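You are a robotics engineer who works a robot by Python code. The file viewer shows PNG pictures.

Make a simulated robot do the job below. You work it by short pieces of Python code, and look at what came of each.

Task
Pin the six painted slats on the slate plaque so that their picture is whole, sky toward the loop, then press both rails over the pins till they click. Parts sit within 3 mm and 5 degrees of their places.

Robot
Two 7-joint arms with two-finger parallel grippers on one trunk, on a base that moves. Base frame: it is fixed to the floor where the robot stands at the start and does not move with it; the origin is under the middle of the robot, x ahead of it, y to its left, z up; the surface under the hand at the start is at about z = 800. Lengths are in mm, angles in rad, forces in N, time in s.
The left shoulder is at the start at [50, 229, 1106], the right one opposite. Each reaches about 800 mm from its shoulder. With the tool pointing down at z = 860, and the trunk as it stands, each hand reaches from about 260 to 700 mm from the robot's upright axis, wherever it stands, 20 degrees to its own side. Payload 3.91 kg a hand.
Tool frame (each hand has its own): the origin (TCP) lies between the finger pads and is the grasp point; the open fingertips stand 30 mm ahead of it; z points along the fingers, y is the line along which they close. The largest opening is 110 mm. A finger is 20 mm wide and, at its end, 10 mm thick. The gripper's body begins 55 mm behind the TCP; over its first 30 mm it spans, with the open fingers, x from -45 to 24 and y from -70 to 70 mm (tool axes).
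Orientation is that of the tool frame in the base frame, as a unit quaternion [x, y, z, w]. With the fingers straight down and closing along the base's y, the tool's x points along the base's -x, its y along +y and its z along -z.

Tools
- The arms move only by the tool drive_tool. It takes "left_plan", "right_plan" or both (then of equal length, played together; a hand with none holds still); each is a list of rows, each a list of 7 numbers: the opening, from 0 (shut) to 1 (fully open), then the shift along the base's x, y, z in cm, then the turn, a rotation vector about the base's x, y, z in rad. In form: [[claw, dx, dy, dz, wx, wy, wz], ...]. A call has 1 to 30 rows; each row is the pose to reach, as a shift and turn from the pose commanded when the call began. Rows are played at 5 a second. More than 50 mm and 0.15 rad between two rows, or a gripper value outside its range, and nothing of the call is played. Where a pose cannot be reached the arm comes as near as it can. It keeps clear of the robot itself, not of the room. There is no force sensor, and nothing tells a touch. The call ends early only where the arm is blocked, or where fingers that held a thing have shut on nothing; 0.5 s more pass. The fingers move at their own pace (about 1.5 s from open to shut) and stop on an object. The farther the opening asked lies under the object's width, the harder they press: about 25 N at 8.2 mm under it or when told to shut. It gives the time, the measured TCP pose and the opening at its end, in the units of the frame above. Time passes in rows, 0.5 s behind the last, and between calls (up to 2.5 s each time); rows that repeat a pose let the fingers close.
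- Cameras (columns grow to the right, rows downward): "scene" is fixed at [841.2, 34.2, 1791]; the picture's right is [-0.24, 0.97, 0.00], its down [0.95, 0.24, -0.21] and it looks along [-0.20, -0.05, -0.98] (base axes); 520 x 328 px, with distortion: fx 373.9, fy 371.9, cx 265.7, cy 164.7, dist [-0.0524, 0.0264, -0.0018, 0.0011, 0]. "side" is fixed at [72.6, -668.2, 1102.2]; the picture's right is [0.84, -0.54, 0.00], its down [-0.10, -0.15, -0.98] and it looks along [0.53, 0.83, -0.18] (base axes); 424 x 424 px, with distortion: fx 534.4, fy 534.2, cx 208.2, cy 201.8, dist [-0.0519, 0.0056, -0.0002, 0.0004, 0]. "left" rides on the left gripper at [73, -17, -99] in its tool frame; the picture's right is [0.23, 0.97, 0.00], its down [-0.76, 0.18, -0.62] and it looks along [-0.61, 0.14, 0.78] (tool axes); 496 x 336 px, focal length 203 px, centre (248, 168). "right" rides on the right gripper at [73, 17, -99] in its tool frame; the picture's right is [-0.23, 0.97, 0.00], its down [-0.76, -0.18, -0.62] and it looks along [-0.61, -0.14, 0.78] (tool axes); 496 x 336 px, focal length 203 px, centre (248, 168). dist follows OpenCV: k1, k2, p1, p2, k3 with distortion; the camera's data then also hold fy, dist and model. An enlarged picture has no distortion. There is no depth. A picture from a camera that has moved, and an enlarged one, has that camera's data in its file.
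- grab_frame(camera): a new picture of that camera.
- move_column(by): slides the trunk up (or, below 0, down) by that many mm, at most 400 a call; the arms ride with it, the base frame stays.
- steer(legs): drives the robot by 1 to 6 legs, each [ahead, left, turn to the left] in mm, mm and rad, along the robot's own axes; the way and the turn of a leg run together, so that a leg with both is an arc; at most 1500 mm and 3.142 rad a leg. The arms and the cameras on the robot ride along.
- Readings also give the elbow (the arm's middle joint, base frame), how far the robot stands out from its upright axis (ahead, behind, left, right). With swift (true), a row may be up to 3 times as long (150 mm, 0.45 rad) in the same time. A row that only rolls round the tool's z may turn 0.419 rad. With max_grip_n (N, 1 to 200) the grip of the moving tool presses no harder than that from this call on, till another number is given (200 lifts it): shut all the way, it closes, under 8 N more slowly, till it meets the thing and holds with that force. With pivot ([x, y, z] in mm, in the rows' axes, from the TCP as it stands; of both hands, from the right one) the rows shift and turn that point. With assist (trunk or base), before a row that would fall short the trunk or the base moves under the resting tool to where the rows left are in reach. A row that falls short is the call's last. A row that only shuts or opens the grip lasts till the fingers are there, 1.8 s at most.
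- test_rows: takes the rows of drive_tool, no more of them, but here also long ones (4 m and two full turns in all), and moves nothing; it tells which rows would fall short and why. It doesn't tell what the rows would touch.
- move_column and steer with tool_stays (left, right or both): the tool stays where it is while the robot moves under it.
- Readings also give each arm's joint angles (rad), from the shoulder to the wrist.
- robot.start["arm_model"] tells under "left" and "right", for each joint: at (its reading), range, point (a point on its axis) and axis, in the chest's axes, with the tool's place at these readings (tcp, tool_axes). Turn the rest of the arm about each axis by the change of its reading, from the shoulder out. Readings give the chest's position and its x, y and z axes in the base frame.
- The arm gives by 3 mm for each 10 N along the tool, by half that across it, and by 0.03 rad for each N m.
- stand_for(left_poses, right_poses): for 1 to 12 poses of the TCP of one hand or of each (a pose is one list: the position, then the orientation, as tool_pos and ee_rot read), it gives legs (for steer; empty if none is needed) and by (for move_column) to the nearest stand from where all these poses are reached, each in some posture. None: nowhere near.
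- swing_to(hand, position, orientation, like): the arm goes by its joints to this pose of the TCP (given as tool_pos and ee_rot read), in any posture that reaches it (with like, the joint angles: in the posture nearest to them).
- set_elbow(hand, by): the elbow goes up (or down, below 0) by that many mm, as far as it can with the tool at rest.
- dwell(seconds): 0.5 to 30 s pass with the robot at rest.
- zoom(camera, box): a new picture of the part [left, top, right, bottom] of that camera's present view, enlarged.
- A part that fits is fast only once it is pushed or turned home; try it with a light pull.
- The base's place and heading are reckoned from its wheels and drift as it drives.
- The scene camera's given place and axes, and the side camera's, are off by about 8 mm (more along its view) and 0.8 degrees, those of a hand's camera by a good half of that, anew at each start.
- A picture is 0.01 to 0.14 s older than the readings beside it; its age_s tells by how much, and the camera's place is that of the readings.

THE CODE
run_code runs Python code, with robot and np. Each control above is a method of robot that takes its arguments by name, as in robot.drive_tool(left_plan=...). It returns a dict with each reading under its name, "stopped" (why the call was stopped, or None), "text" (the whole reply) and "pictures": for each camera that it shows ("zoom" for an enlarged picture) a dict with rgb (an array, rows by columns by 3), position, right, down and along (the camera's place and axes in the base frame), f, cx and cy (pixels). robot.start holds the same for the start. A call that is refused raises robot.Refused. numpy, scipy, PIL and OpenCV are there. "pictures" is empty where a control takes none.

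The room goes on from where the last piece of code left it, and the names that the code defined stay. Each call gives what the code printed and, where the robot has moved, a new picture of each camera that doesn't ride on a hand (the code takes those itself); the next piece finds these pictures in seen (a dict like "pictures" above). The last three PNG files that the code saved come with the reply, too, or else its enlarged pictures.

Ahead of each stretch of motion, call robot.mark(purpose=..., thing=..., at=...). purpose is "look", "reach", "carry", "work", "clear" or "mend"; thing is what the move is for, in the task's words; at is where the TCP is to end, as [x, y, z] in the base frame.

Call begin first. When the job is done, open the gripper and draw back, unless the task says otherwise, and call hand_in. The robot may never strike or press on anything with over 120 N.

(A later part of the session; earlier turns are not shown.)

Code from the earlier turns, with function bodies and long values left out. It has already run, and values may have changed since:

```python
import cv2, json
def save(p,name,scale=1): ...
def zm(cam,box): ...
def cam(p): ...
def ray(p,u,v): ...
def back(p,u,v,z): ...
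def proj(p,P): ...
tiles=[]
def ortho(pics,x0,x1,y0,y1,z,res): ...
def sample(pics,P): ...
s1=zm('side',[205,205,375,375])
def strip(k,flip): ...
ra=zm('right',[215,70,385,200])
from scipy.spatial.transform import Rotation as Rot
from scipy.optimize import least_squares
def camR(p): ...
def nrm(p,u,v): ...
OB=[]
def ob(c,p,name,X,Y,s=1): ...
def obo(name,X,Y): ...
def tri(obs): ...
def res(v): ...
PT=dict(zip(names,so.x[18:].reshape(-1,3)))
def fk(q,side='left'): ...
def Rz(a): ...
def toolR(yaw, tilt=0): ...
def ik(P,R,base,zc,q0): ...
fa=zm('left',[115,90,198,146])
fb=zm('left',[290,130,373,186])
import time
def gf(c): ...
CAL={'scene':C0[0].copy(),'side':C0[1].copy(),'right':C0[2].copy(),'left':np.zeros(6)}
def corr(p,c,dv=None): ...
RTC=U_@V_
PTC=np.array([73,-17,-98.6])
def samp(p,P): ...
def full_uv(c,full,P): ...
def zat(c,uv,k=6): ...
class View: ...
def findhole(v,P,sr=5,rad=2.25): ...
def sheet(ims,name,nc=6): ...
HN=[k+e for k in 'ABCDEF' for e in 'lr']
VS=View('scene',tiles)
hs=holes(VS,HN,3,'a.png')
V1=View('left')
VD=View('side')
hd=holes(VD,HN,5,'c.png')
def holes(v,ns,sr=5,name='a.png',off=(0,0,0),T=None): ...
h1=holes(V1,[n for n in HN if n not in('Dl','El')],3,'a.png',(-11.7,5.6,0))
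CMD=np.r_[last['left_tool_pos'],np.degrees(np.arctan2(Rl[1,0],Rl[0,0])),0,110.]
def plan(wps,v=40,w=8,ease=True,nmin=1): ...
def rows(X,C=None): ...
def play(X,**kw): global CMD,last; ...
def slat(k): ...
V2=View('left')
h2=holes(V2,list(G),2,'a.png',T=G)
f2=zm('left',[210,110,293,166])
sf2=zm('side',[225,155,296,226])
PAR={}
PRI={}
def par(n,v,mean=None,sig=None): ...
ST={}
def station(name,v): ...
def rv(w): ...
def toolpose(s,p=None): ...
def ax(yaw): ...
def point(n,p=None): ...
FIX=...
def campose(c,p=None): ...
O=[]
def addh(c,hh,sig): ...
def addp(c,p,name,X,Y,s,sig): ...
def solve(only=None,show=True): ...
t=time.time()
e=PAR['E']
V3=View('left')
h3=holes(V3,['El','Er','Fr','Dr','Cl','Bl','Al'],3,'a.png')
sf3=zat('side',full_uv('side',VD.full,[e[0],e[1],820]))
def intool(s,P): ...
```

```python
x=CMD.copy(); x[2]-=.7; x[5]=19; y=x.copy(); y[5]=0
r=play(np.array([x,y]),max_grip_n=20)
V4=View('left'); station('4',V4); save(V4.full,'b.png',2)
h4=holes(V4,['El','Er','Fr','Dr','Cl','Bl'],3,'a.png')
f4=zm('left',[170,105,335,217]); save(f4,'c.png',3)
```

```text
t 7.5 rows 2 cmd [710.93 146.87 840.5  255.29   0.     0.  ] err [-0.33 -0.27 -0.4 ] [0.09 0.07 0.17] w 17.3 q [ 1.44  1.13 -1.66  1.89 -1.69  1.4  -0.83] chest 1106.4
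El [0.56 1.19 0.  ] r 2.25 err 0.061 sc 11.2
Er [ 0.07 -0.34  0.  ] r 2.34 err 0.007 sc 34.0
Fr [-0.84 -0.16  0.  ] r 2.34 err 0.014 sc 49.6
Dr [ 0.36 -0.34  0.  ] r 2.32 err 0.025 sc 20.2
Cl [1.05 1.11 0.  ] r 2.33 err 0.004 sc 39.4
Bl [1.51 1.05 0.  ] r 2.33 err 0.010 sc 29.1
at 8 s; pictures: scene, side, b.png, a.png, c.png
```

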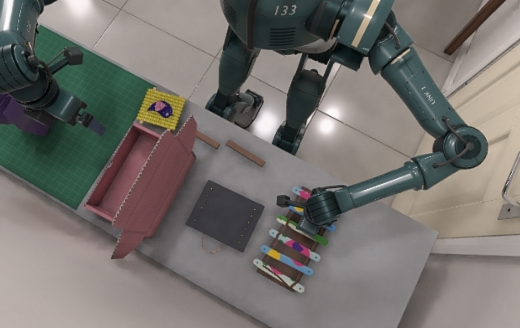

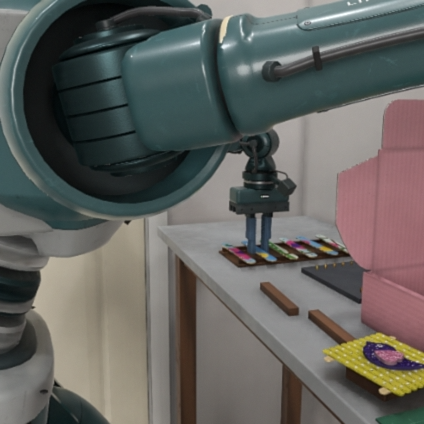

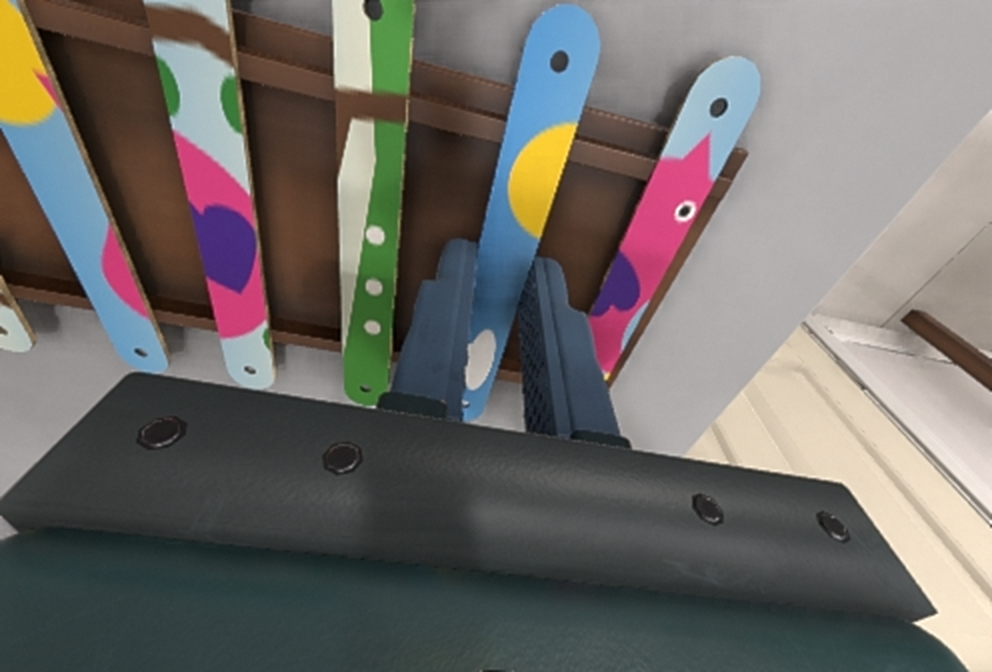

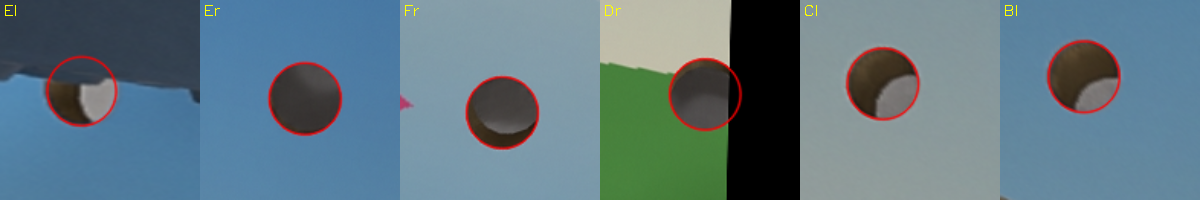

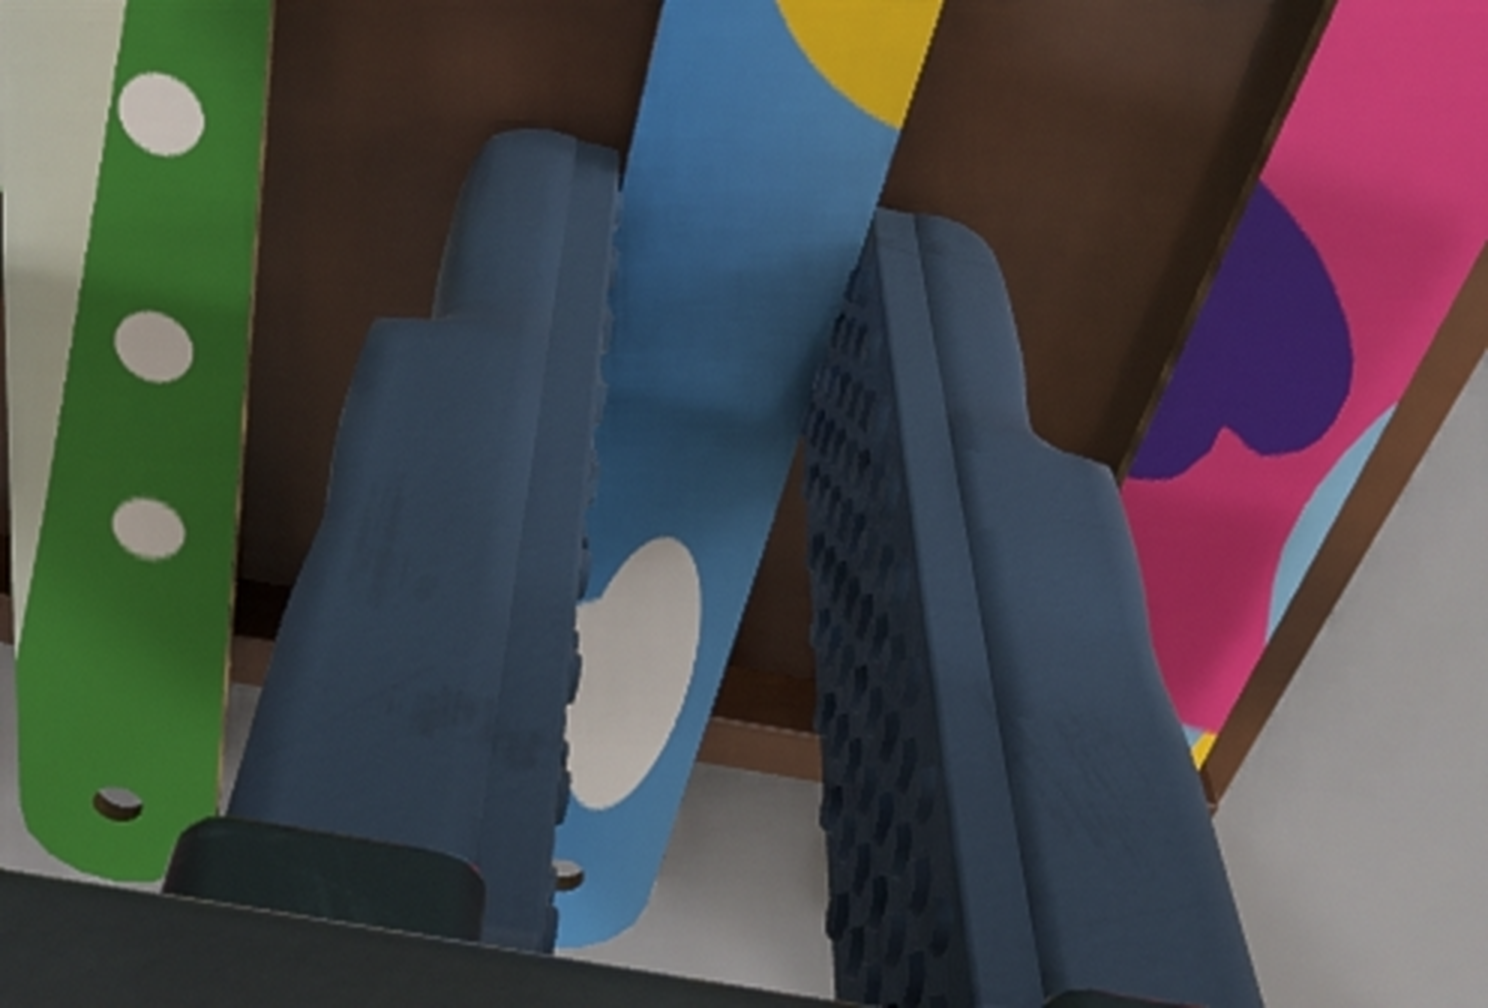

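```python
for k in list(PRI):
    if k[0]=='d': PRI[k]=(np.zeros(6),np.array([.6,.6,.6,.0012,.0012,.0012]))
def station(name,v):
    R=camR(v.full)@RTC.T; P=np.array(v.full['position'])-R@PTC
    ST[name]=(P,R,v.read['left_width']); par('d'+name,np.zeros(6),0,[.6,.6,.6,.0012,.0012,.0012]); v.st=name; v.cmd=CMD.copy()
addh('4',{k:h4[k] for k in h4 if k[0]!='E'},.0003); solve(show=['left','zs','L','ztip'])
print(toolpose('4')[0]-CMD[:3],ST['4'][0]-CMD[:3])
def hit(c,n,z): o_,R=campose(c); d_=R@np.r_[n,1]; return o_+d_*(z-o_[2])/d_[2]
print([intool('4',hit('4',h4[k]['n'],PAR['zs'][0])) for k in('El','Er')])
def rowc(i): return (point('pl%d'%i)+point('pr%d'%i))/2
def arc(T,zc,ramp=.22):
    # rise from where the hand is, cross at height zc, come down on T
    A=CMD.copy(); T=np.array(T,float); a=A.copy(); a[2]=min(A[2]+10,zc); b=A+(T-A)*ramp; b[2]=zc; c=A+(T-A)*(1-ramp); c[2]=zc; d=T.copy(); d[2]=min(T[2]+8,zc)
    return [a,b,c,d,T]
c=rowc(0)
robot.mark(purpose='carry',thing='painted slat with the cloud',at=[float(c[0]),float(c[1]),840])
X=plan(arc([c[0],c[1],851.5,PAR['plq'][2]-.2,0,0],875)); print(X)
r=play(X)
V5=View('left'); station('5',V5); save(V5.full,'a.png',3)
pa=V5.pic(point('pr0')+[-8,0,0]); save(pa,'b.png',3)
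pb=V5.pic(point('pl4')); save(pb,'c.png',3)
```

```text
rms 0.41 []
left [-0.11 -0.68  5.49 -0.24 -0.29 -0.42] +- [0.12 0.16 0.27]
zs [814.06] +- [0.37]
L [127.91] +- [0.24]
ztip [817.31] +- [0.42]
[ 0.75 -0.29 -0.97] [ 0.69 -0.53 -0.02]
[array([-64.23,   0.06,  25.54]), array([63.7 , -0.05, 25.39])]
[[711.12 146.45 852.86 255.29   0.     0.  ]
 [720.08 126.16 868.15 255.58   0.     0.  ]
 [734.52  93.5  875.   256.03   0.     0.  ]
 [749.34  59.95 875.   256.5    0.     0.  ]
 [764.15  26.41 875.   256.97   0.     0.  ]
 [778.97  -7.13 875.   257.44   0.     0.  ]
 [793.61 -40.26 874.38 257.9    0.     0.  ]
 [804.97 -65.98 868.99 258.26   0.     0.  ]
 [811.3  -80.3  860.02 258.46   0.     0.  ]
 [811.32 -80.34 851.5  258.46   0.     0.  ]]
t 9.9 rows 10 cmd [811.32 -80.34 851.5  258.46   0.     0.  ] err [-0.02 -1.66 -0.2 ] [-0.23  0.11  0.09] w 17.1 q [ 1.48  0.32 -1.62  1.12 -1.61  1.45 -0.75] chest 1105.7
at 10 s; pictures: scene, side, a.png, b.png, c.png
```

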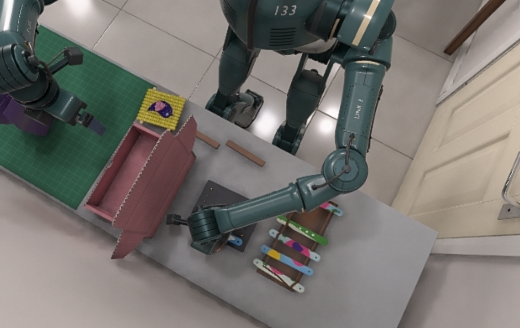

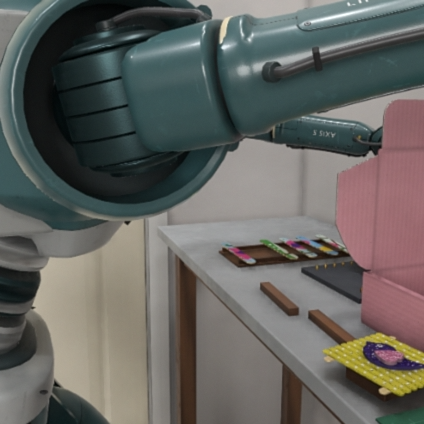

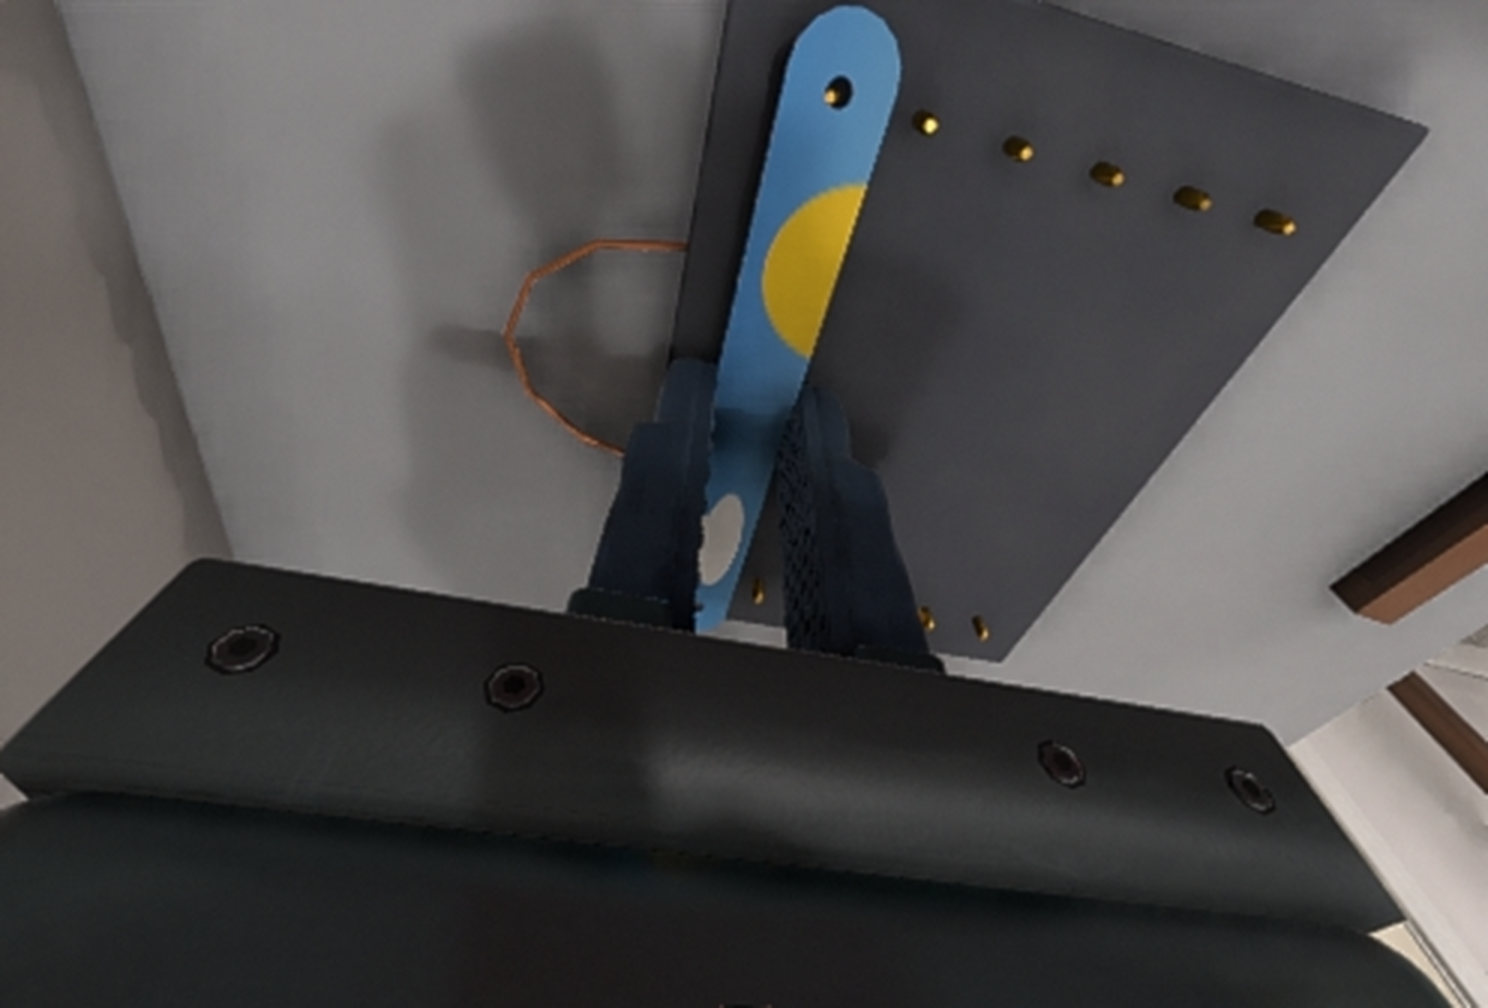

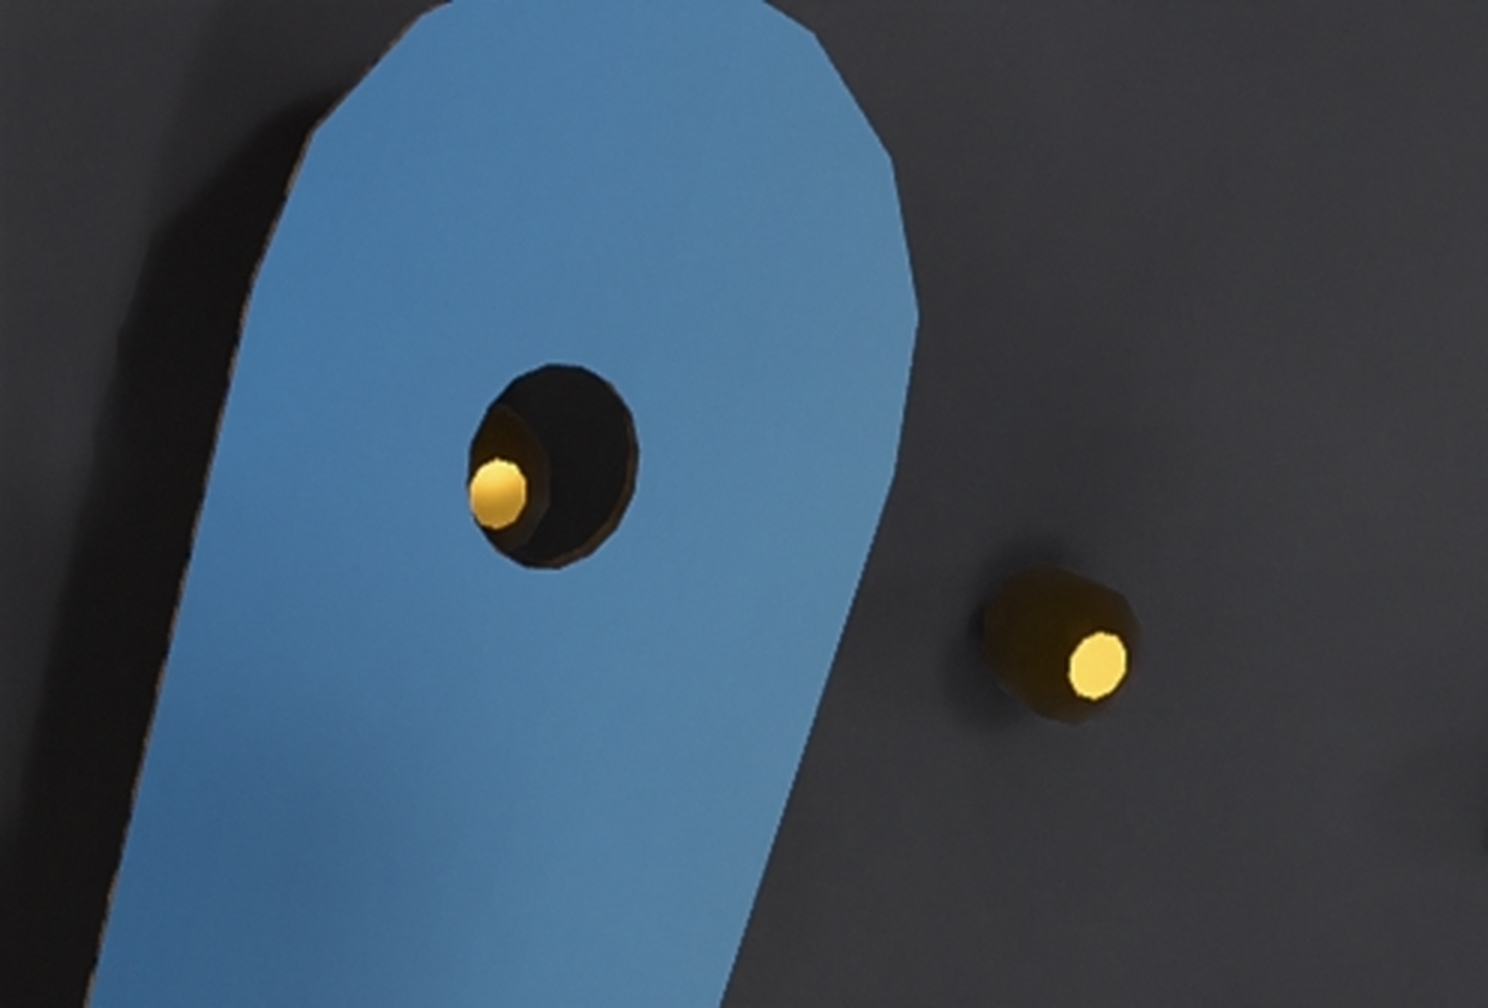

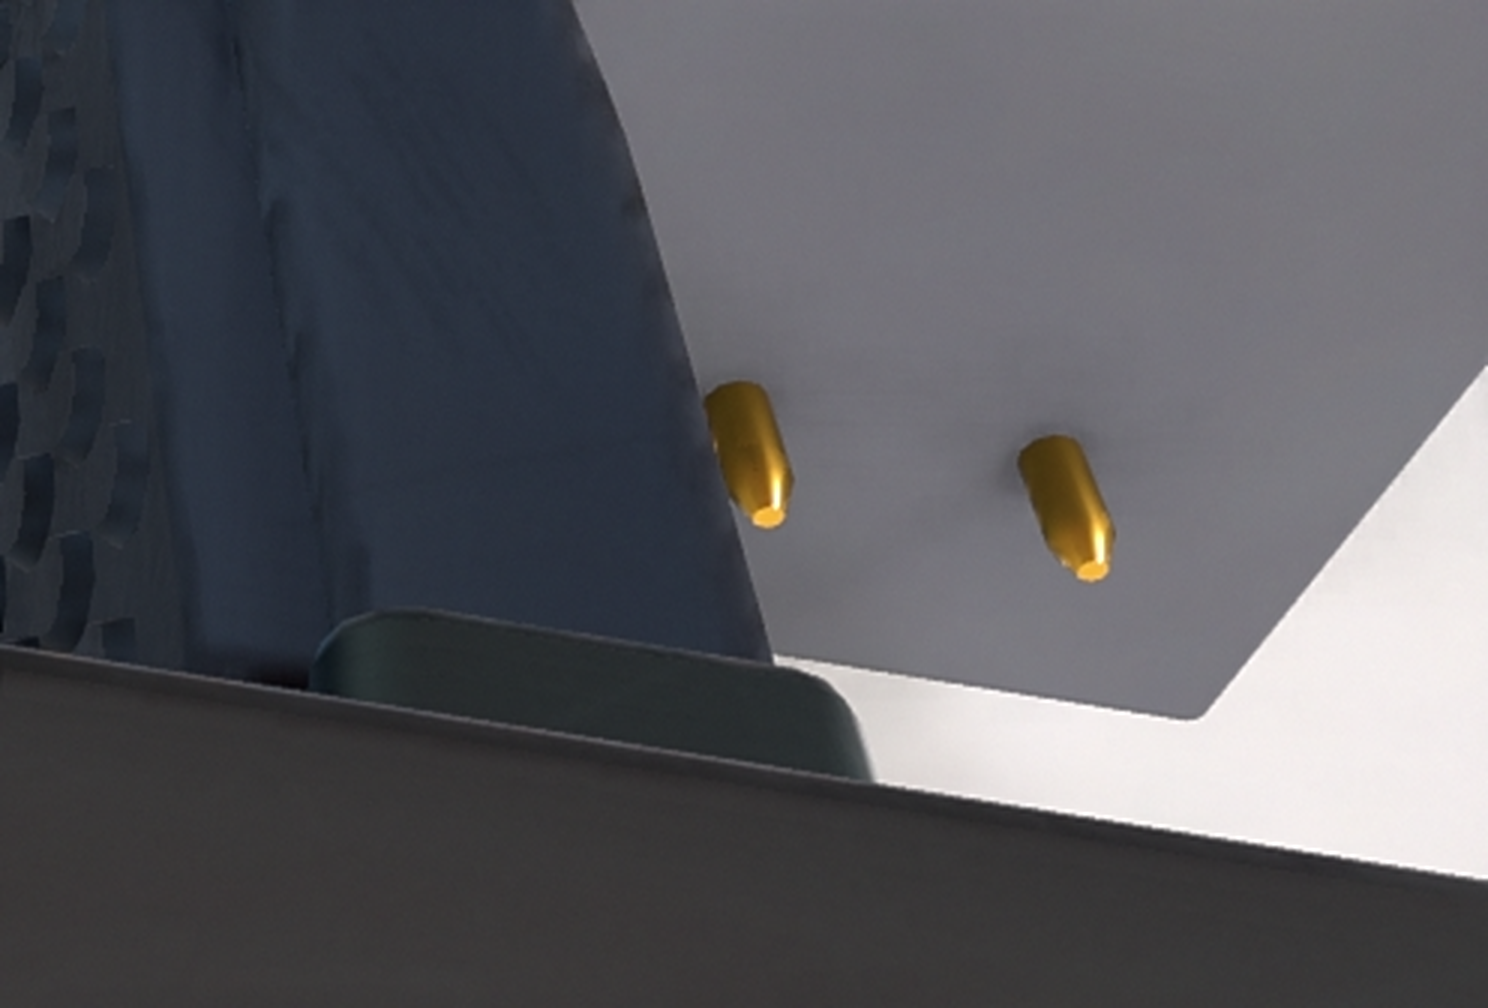

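```python
def findpin(v,P,sr=3.5,rad=.8):
    p=v.pic(P,sr+1)
    if p is None: return None
    q=corr(p,v.c,v.dv); g=np.arange(-(sr+2),sr+2+.01,.05); X,Y=np.meshgrid(-g,-g,indexing='ij')
    im=samp(q,np.array(P)+np.stack([X,Y,0*X],-1)); ye=(im[...,0]*1.5+im[...,1]*.3-im[...,2]*1.3)*((im[...,0]-im[...,2])>15)
    kk=np.arange(-26,27)*.05; KR=np.hypot(*np.meshgrid(kk,kk)); a=(KR<rad)*1.; b=((KR>rad)&(KR<rad+.3))*1.
    sc=cv2.filter2D(ye.astype(np.float32),-1,(a/a.sum()-b/b.sum()).astype(np.float32)); sc[np.hypot(X,Y)>sr]=-99
    iy,ix=np.unravel_index(cv2.GaussianBlur(sc,(0,0),1).argmax(),sc.shape); Q=np.array(P)+[X[iy,ix],Y[iy,ix],0]
    vis=np.clip(im,0,255).astype(np.uint8).copy(); cv2.circle(vis,(int(ix),int(iy)),17,(255,0,0),1,cv2.LINE_AA)
    return dict(Q=Q,n=nrm(p,*proj(q,Q)),sc=sc.max(),vis=cv2.resize(vis,(200,200)))
PN=['p%s%d'%(s,i) for s in 'rl' for i in range(6)]
def pins(v,ns=PN,sr=3.5,thr=70):
    out={};ims=[]
    for n in ns:
        h=findpin(v,point(n),sr)
        if h is None: continue
        ok=h['sc']>thr; cv2.putText(h['vis'],n+(' %d'%h['sc'])+('' if ok else ' no'),(3,15),0,.5,(255,255,0),1); ims.append(h['vis'])
        if ok: out[n]=h
    print({n:(h['Q']-point(n))[:2].round(1).tolist() for n,h in out.items()})
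    return out,ims
def inhand(v,zmid):
    s=v.st; v.dv=PAR['d'+s]; P,R=toolpose(s); o_,Rc=campose(s)
    hn=findhole(v,P+R@[64,0,zmid],3,2.3); hf=findhole(v,P+R@[-64,0,zmid],3,2.3)
    dn=Rc@np.r_[hn['n'],1]; df=Rc@np.r_[hf['n'],1]
    t=least_squares(lambda t:[np.linalg.norm(dn*t[0]-df*t[1])-PAR['L'][0],(R.T@(o_+(dn*t[0]+df*t[1])/2-P))[2]-zmid],[100,170]).x
    a,b=o_+dn*t[0],o_+df*t[1]; print('in hand',R.T@(a-P),R.T@(b-P),'r',round(hn['r'],2),round(hf['r'],2)); return a,b,[hn['vis'],hf['vis']]
p5,im5=pins(V5); ps,ims=pins(VS,sr=2,thr=30)
O[:]=[o_ for o_ in O if not(o_[0] in('scene','right') and o_[1] in PN)]
addh('5',p5,.0004); addh('scene',ps,.0001)
solve(show=['left','zs','L','ztip','plq','pitch','d5','qln'])
a,b,iv=inhand(V5,25.5)
sheet(im5+ims+iv,'a.png')
print('tool-cmd',toolpose('5')[0]-CMD[:3]); print('pin-hole',point('pr0')-a,point('pl0')-b)
sc5=zat('scene',full_uv('scene',VS.full,b)); save(sc5,'b.png',2)
```

```text
{'pr0': [-0.4, -0.2], 'pr1': [-0.5, -0.1], 'pr2': [-0.6, -0.2], 'pr3': [-0.6, -0.2], 'pr4': [-0.7, -0.2], 'pr5': [-0.8, -0.2], 'pl1': [-0.7, -0.1], 'pl4': [-0.8, -0.1], 'pl5': [-0.9, -0.1]}
{'pr0': [0.0, 0.2], 'pr1': [-0.0, 0.1], 'pr2': [-0.1, 0.1], 'pr3': [-0.0, 0.1], 'pr4': [-0.1, 0.1], 'pr5': [-0.0, 0.0], 'pl0': [0.1, -0.0], 'pl1': [0.1, 0.0], 'pl2': [0.1, 0.1], 'pl3': [0.0, 0.0], 'pl4': [0.0, -0.1], 'pl5': [-0.0, -0.2]}
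rms 0.43 []
left [-0.06 -0.68  5.53 -0.24 -0.31 -0.4 ] +- [0.12 0.14 0.24]
zs [814.15] +- [0.32]
L [127.85] +- [0.2]
ztip [817.24] +- [0.36]
plq [765.13 -71.16 258.64] +- [0.34 0.37 0.07]
pitch [18.78] +- [0.03]
d5 [-0.38 -0.05  0.21 -0.01 -0.05  0.04] +- [0.37 0.39 0.34]
qln [716.3   24.85 808.39] +- [0.51 0.52 0.61]
in hand [63.67  0.05 25.48] [-64.17   0.36  25.52] r 2.3 1.94
tool-cmd [-0.53 -1.53 -1.  ]
pin-hole [ 0.51  1.28 -8.03] [ 0.57  1.27 -7.49]
at 10 s; pictures: a.png, b.png
```

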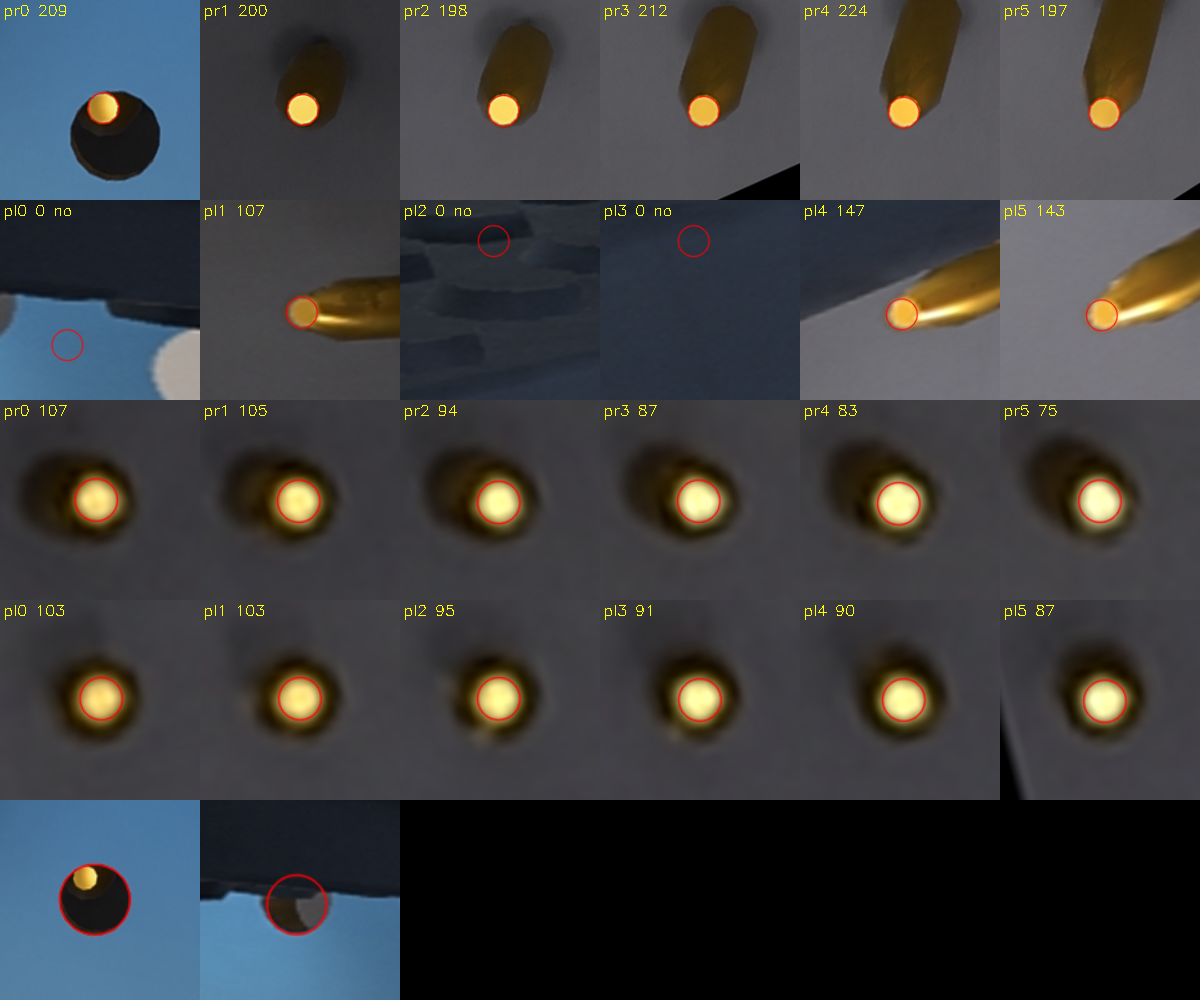

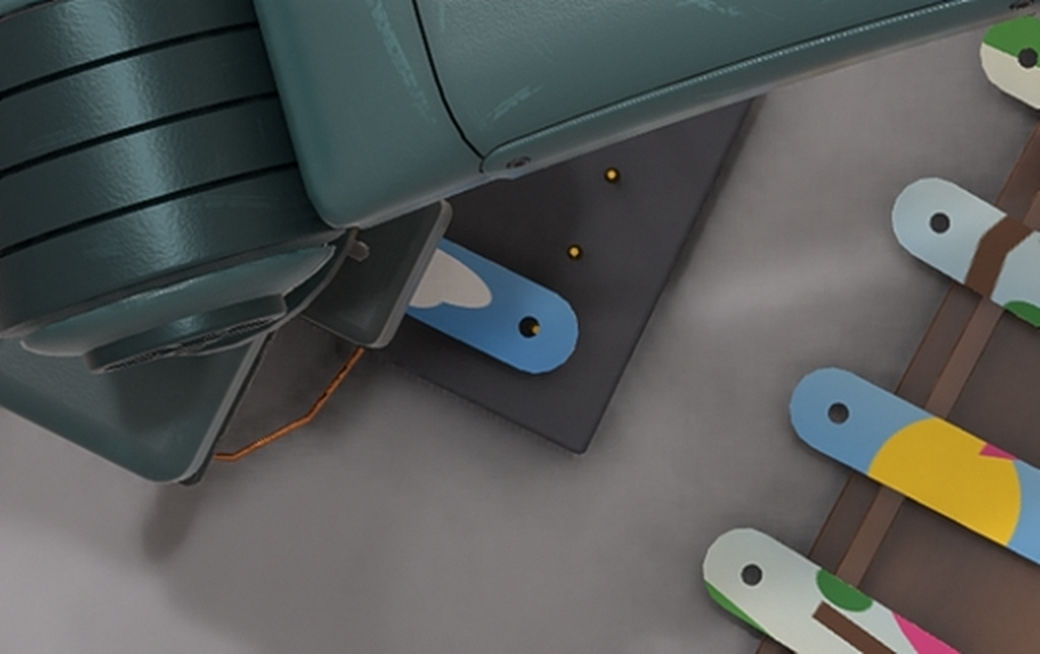

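```python
NS=5
def look(row=None,zmid=None,near='r',pn=PN,img='a.png',full=True,thr=70):
    global NS,V
    NS+=1; s=str(NS); V=View('left'); station(s,V)
    p,im=pins(V,pn,thr=thr); addh(s,p,.0004)
    solve(only=None if full else ['d'+s],show=['left','zs','ztip','plq'] if full else [])
    print('tool-cmd',toolpose(s)[0]-CMD[:3], 'rot',np.degrees(Rot.from_matrix(toolpose(s)[1]@toolR(CMD[3],CMD[4]).T).as_rotvec()))
    out=None
    if row is not None:
        a,b,iv=inhand(V,zmid); im+=iv; far='l' if near=='r' else 'r'
        A,B=point('p%s%d'%(near,row)),point('p%s%d'%(far,row))
        dy=np.degrees(np.cross(a-b,A-B)[2]/PAR['L'][0]**2); out=((A+B-a-b)/2,dy); print('pin-hole',A-a,B-b,'dyaw %.2f'%dy)
    sheet(im,img,7); return out
x=CMD.copy(); x[:3]+=[.55,1.28,-4.3]
play(np.array([x]))
dd,dy=look(0,25.5)
sc5=zat('scene',full_uv('scene',VS.full,point('pl0'))); save(sc5,'b.png',2)
```

```text
t 10.6 rows 1 cmd [811.87 -79.06 847.2  258.46   0.     0.  ] err [ 0.13 -1.34  0.4 ] [-0.25 -0.06  0.09] w 17.1 q [ 1.47  0.32 -1.62  1.12 -1.62  1.45 -0.75] chest 1105.7
{'pr0': [-0.5, -0.0], 'pr1': [-0.6, 0.0], 'pr2': [-0.7, 0.0], 'pr3': [-0.8, 0.0], 'pr4': [-0.9, 0.0], 'pr5': [-1.0, 0.1], 'pl1': [-0.5, 1.0], 'pl4': [-0.9, 1.1], 'pl5': [-1.0, 1.1]}
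rms 0.43 []
left [-0.05 -0.62  5.57 -0.21 -0.32 -0.39] +- [0.11 0.13 0.23]
zs [814.29] +- [0.3]
ztip [817.46] +- [0.32]
plq [765.02 -71.16 258.63] +- [0.3  0.31 0.07]
tool-cmd [-0.44 -1.65 -0.08] rot [-0.17 -0.03  0.05]
in hand [63.66  0.07 25.54] [-64.15  -0.06  25.46] r 2.3 2.27
pin-hole [-0.28  0.09 -4.29] [-0.65  0.17 -4.03] dyaw 0.17
at 11 s; pictures: scene, side, a.png, b.png
```

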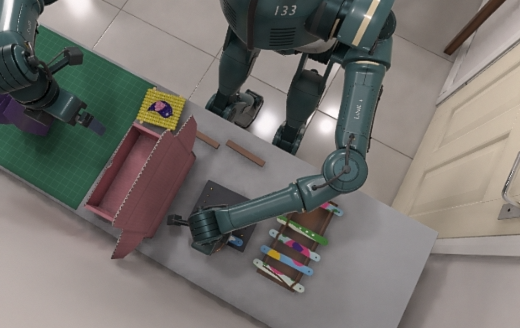

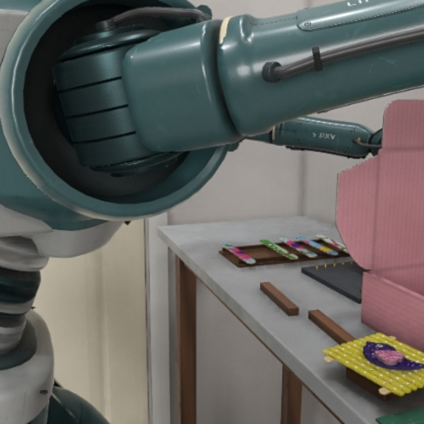

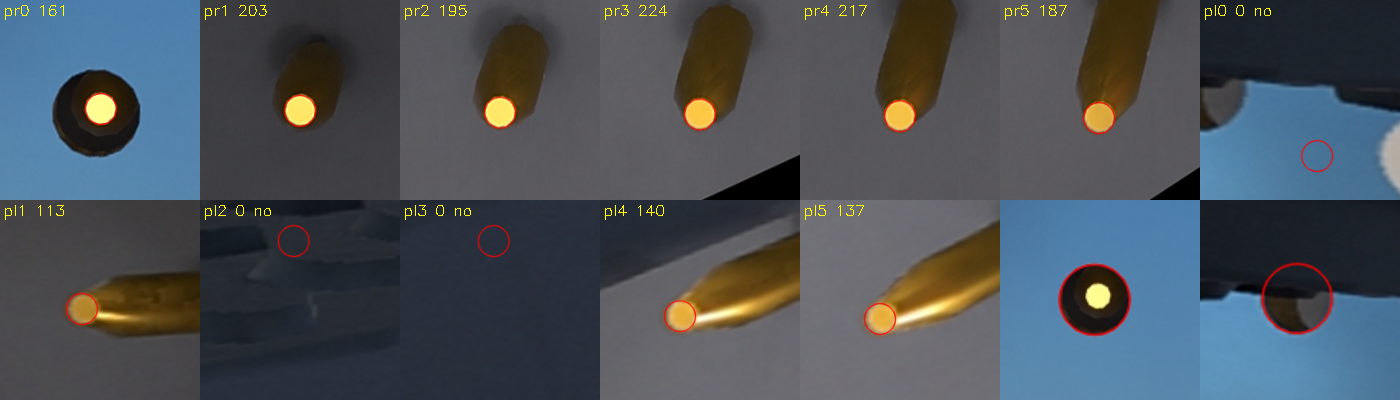

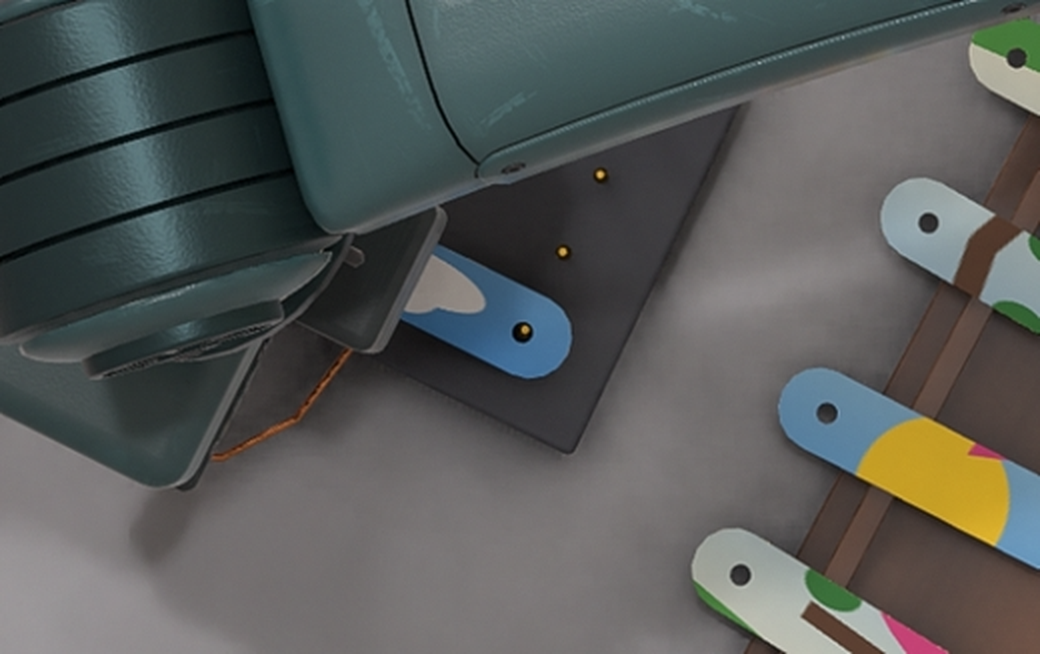

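```python
def seat(dd,dy,ztipf):
    zt=toolpose(str(NS))[0][2]-30; dz=ztipf-zt
    x=CMD.copy(); x[:2]+=dd[:2]; x[3]+=dy; y=x.copy(); y[2]+=dz
    x[2]+=min(0,dd[2]+2.5+1.0)
    m=(x+y)/2
    play(np.array([x,m,y]))
def letgo(thing,w=30):
    robot.mark(purpose='clear',thing=thing,at=[float(t) for t in CMD[:3]])
    x=CMD.copy(); x[5]=w; play(np.array([x]))
seat(dd,dy,809.5)
dd,dy=look(0,25.5)
if np.hypot(*dd[:2])<1 and dd[2]>2:
    letgo('painted slat with the cloud')
    save(gf('left'),'b.png',2); save(zm('left',[190,160,290,228]),'c.png',2)
```

```text
t 11.5 rows 3 cmd [811.4  -78.93 839.58 258.63   0.     0.  ] err [-0.5  -0.87 -0.18] [-0.25 -0.06 -0.08] w 17.1 q [ 1.46  0.32 -1.63  1.11 -1.62  1.44 -0.76] chest 1105.7
{'pr0': [-0.2, -0.7], 'pr1': [-0.1, -0.7], 'pr2': [0.0, -0.8], 'pr3': [0.1, -0.8], 'pr4': [0.1, -0.8], 'pr5': [0.1, -0.8], 'pl0': [-0.4, -1.3], 'pl1': [-0.3, -1.2], 'pl4': [-0.1, -1.2], 'pl5': [-0.1, -1.1]}
rms 0.43 []
left [-0.01 -0.58  5.53 -0.19 -0.34 -0.39] +- [0.11 0.12 0.23]
zs [814.19] +- [0.29]
ztip [817.34] +- [0.29]
plq [764.96 -71.3  258.62] +- [0.26 0.28 0.06]
tool-cmd [-0.05 -1.25  0.25] rot [-0.18 -0.06 -0.1 ]
in hand [63.7   0.07 25.44] [-64.14   0.51  25.56] r 2.32 2.03
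pin-hole [-0.28 -0.55  2.76] [-0.03 -0.6   3.25] dyaw -0.11
t 12.1 rows 1 cmd [811.4  -78.93 839.58 258.63   0.    30.  ] err [-0.4  -0.77 -0.18] [-0.16  0.02 -0.08] w 30.1 q [ 1.46  0.32 -1.63  1.11 -1.62  1.44 -0.76] chest 1105.7
at 12 s; pictures: scene, side, a.png, b.png, c.png
```

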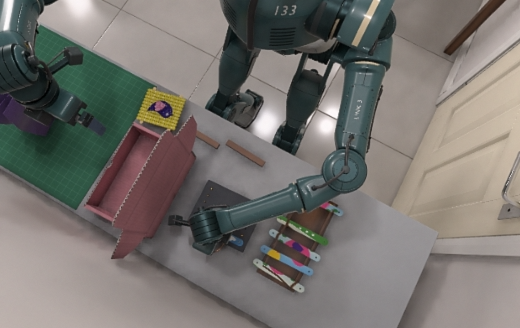

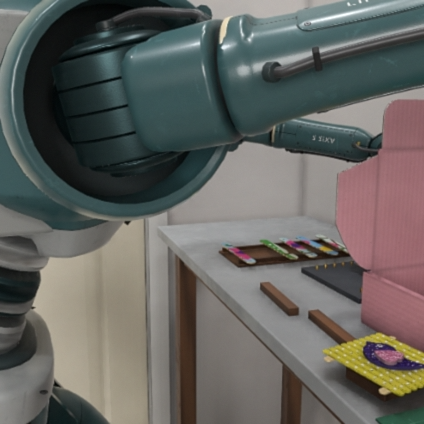

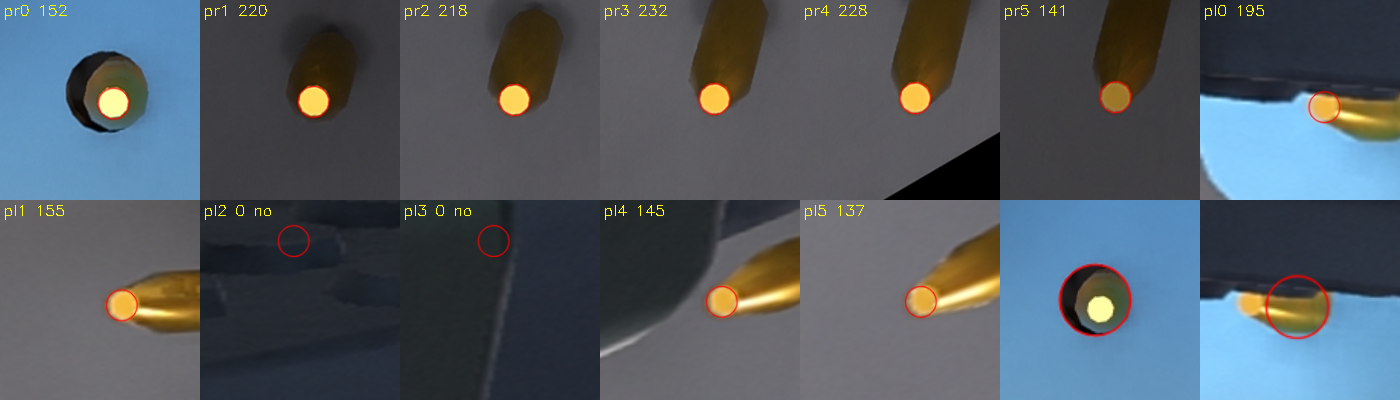

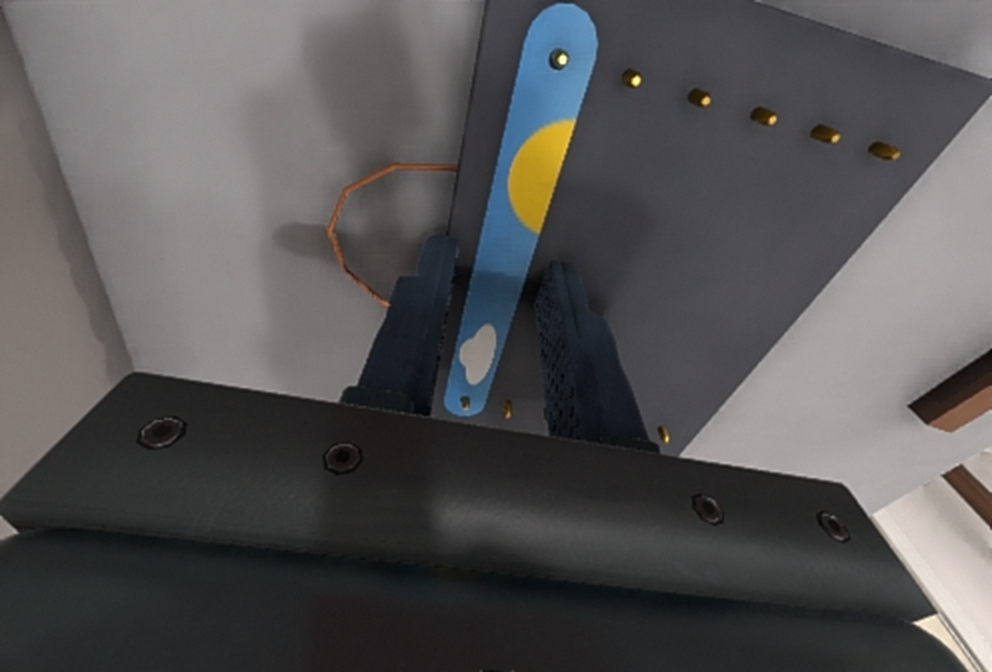

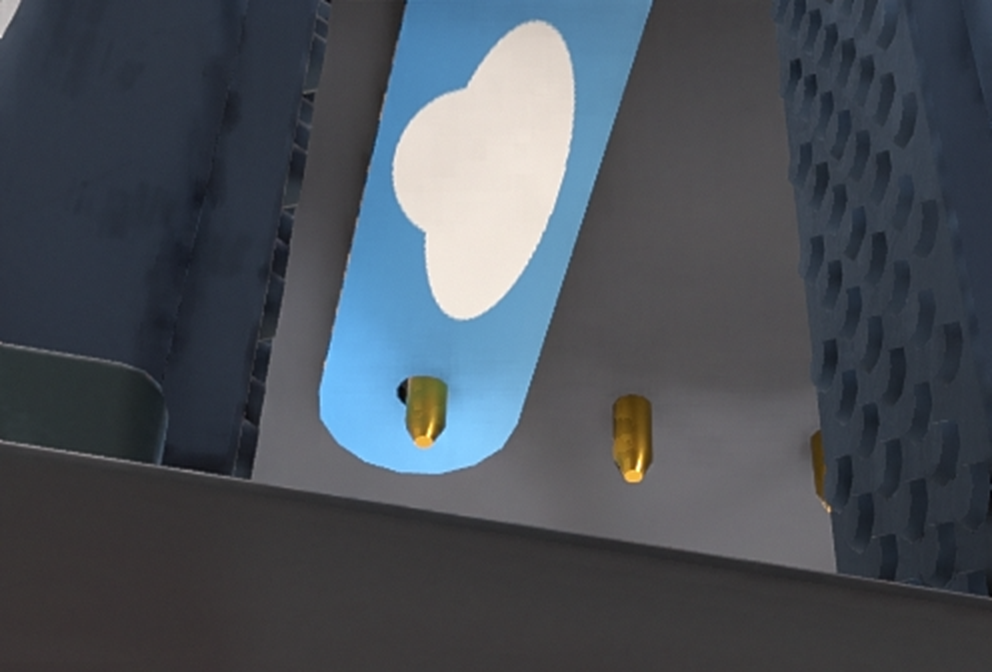

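```python
left=set('ABCDF')
NAME={'B':'painted slat with the sun','F':"painted slat with the bird's eye",'C':'painted slat with the wing','A':'painted slat with the branch','D':'painted slat with the grass'}
def rackview(k):
    global NS,V
    NS+=1; s=str(NS); V=View('left'); station(s,V); hh={}; ims=[]
    for n in HN:
        if n[0] not in left: continue
        h=findhole(V,point(n),3,2.3)
        if h is None: continue
        ok=h['err']<.04 and abs(h['r']-2.3)<.1 and h['sc']>8
        cv2.putText(h['vis'],n+('' if ok else ' no'),(3,15),0,.5,(255,255,0),1); ims.append(h['vis'])
        if ok: hh[n]=h
    addh(s,hh,.0003); solve(show=['left','zs']); sheet(ims,'a.png',7)
    P,R=toolpose(s); print(list(hh),'tool-cmd',P-CMD[:3],'slat in tool',intool(s,point(k+'l')),intool(s,point(k+'r')))
    dyaw=(PAR[k][2]-np.degrees(np.arctan2(R[1,0],R[0,0]))+90)%180-90
    return np.r_[PAR[k][:2],PAR['zs']+26.2]-P,dyaw
def reach(k,add=0,zc=872):
    e=PAR[k]; T=[e[0],e[1],PAR['zs'][0]+26.8,e[2]+add,0,30]
    robot.mark(purpose='reach',thing=NAME[k],at=[float(t) for t in T[:3]])
    W=arc(T,zc); W[3][2]=T[2]+12
    play(plan(W)); return rackview(k)
dg,dyg=reach('B'); print(dg,dyg); save(V.full,'b.png',2)
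```

```text
t 14.2 rows 8 cmd [838.77 113.68 840.99 257.46   0.    30.  ] err [ 0.23 -1.98 -0.49] [ 0.23 -0.11  0.2 ] w 30.1 q [ 1.46  0.76 -1.64  1.26 -1.6   1.41 -1.06] chest 1106.7
rms 0.44 []
left [-0.03 -0.63  5.57 -0.21 -0.33 -0.38] +- [0.11 0.11 0.22]
zs [814.41] +- [0.27]
['Ar', 'Bl', 'Br', 'Cr', 'Dr', 'Fl'] tool-cmd [ 0.84 -2.3  -1.26] slat in tool [-65.86   1.14  25.57] [61.97  1.72 25.09]
[-0.92  2.29  0.87] -0.2589947789924736
at 14 s; pictures: scene, side, a.png, b.png
```

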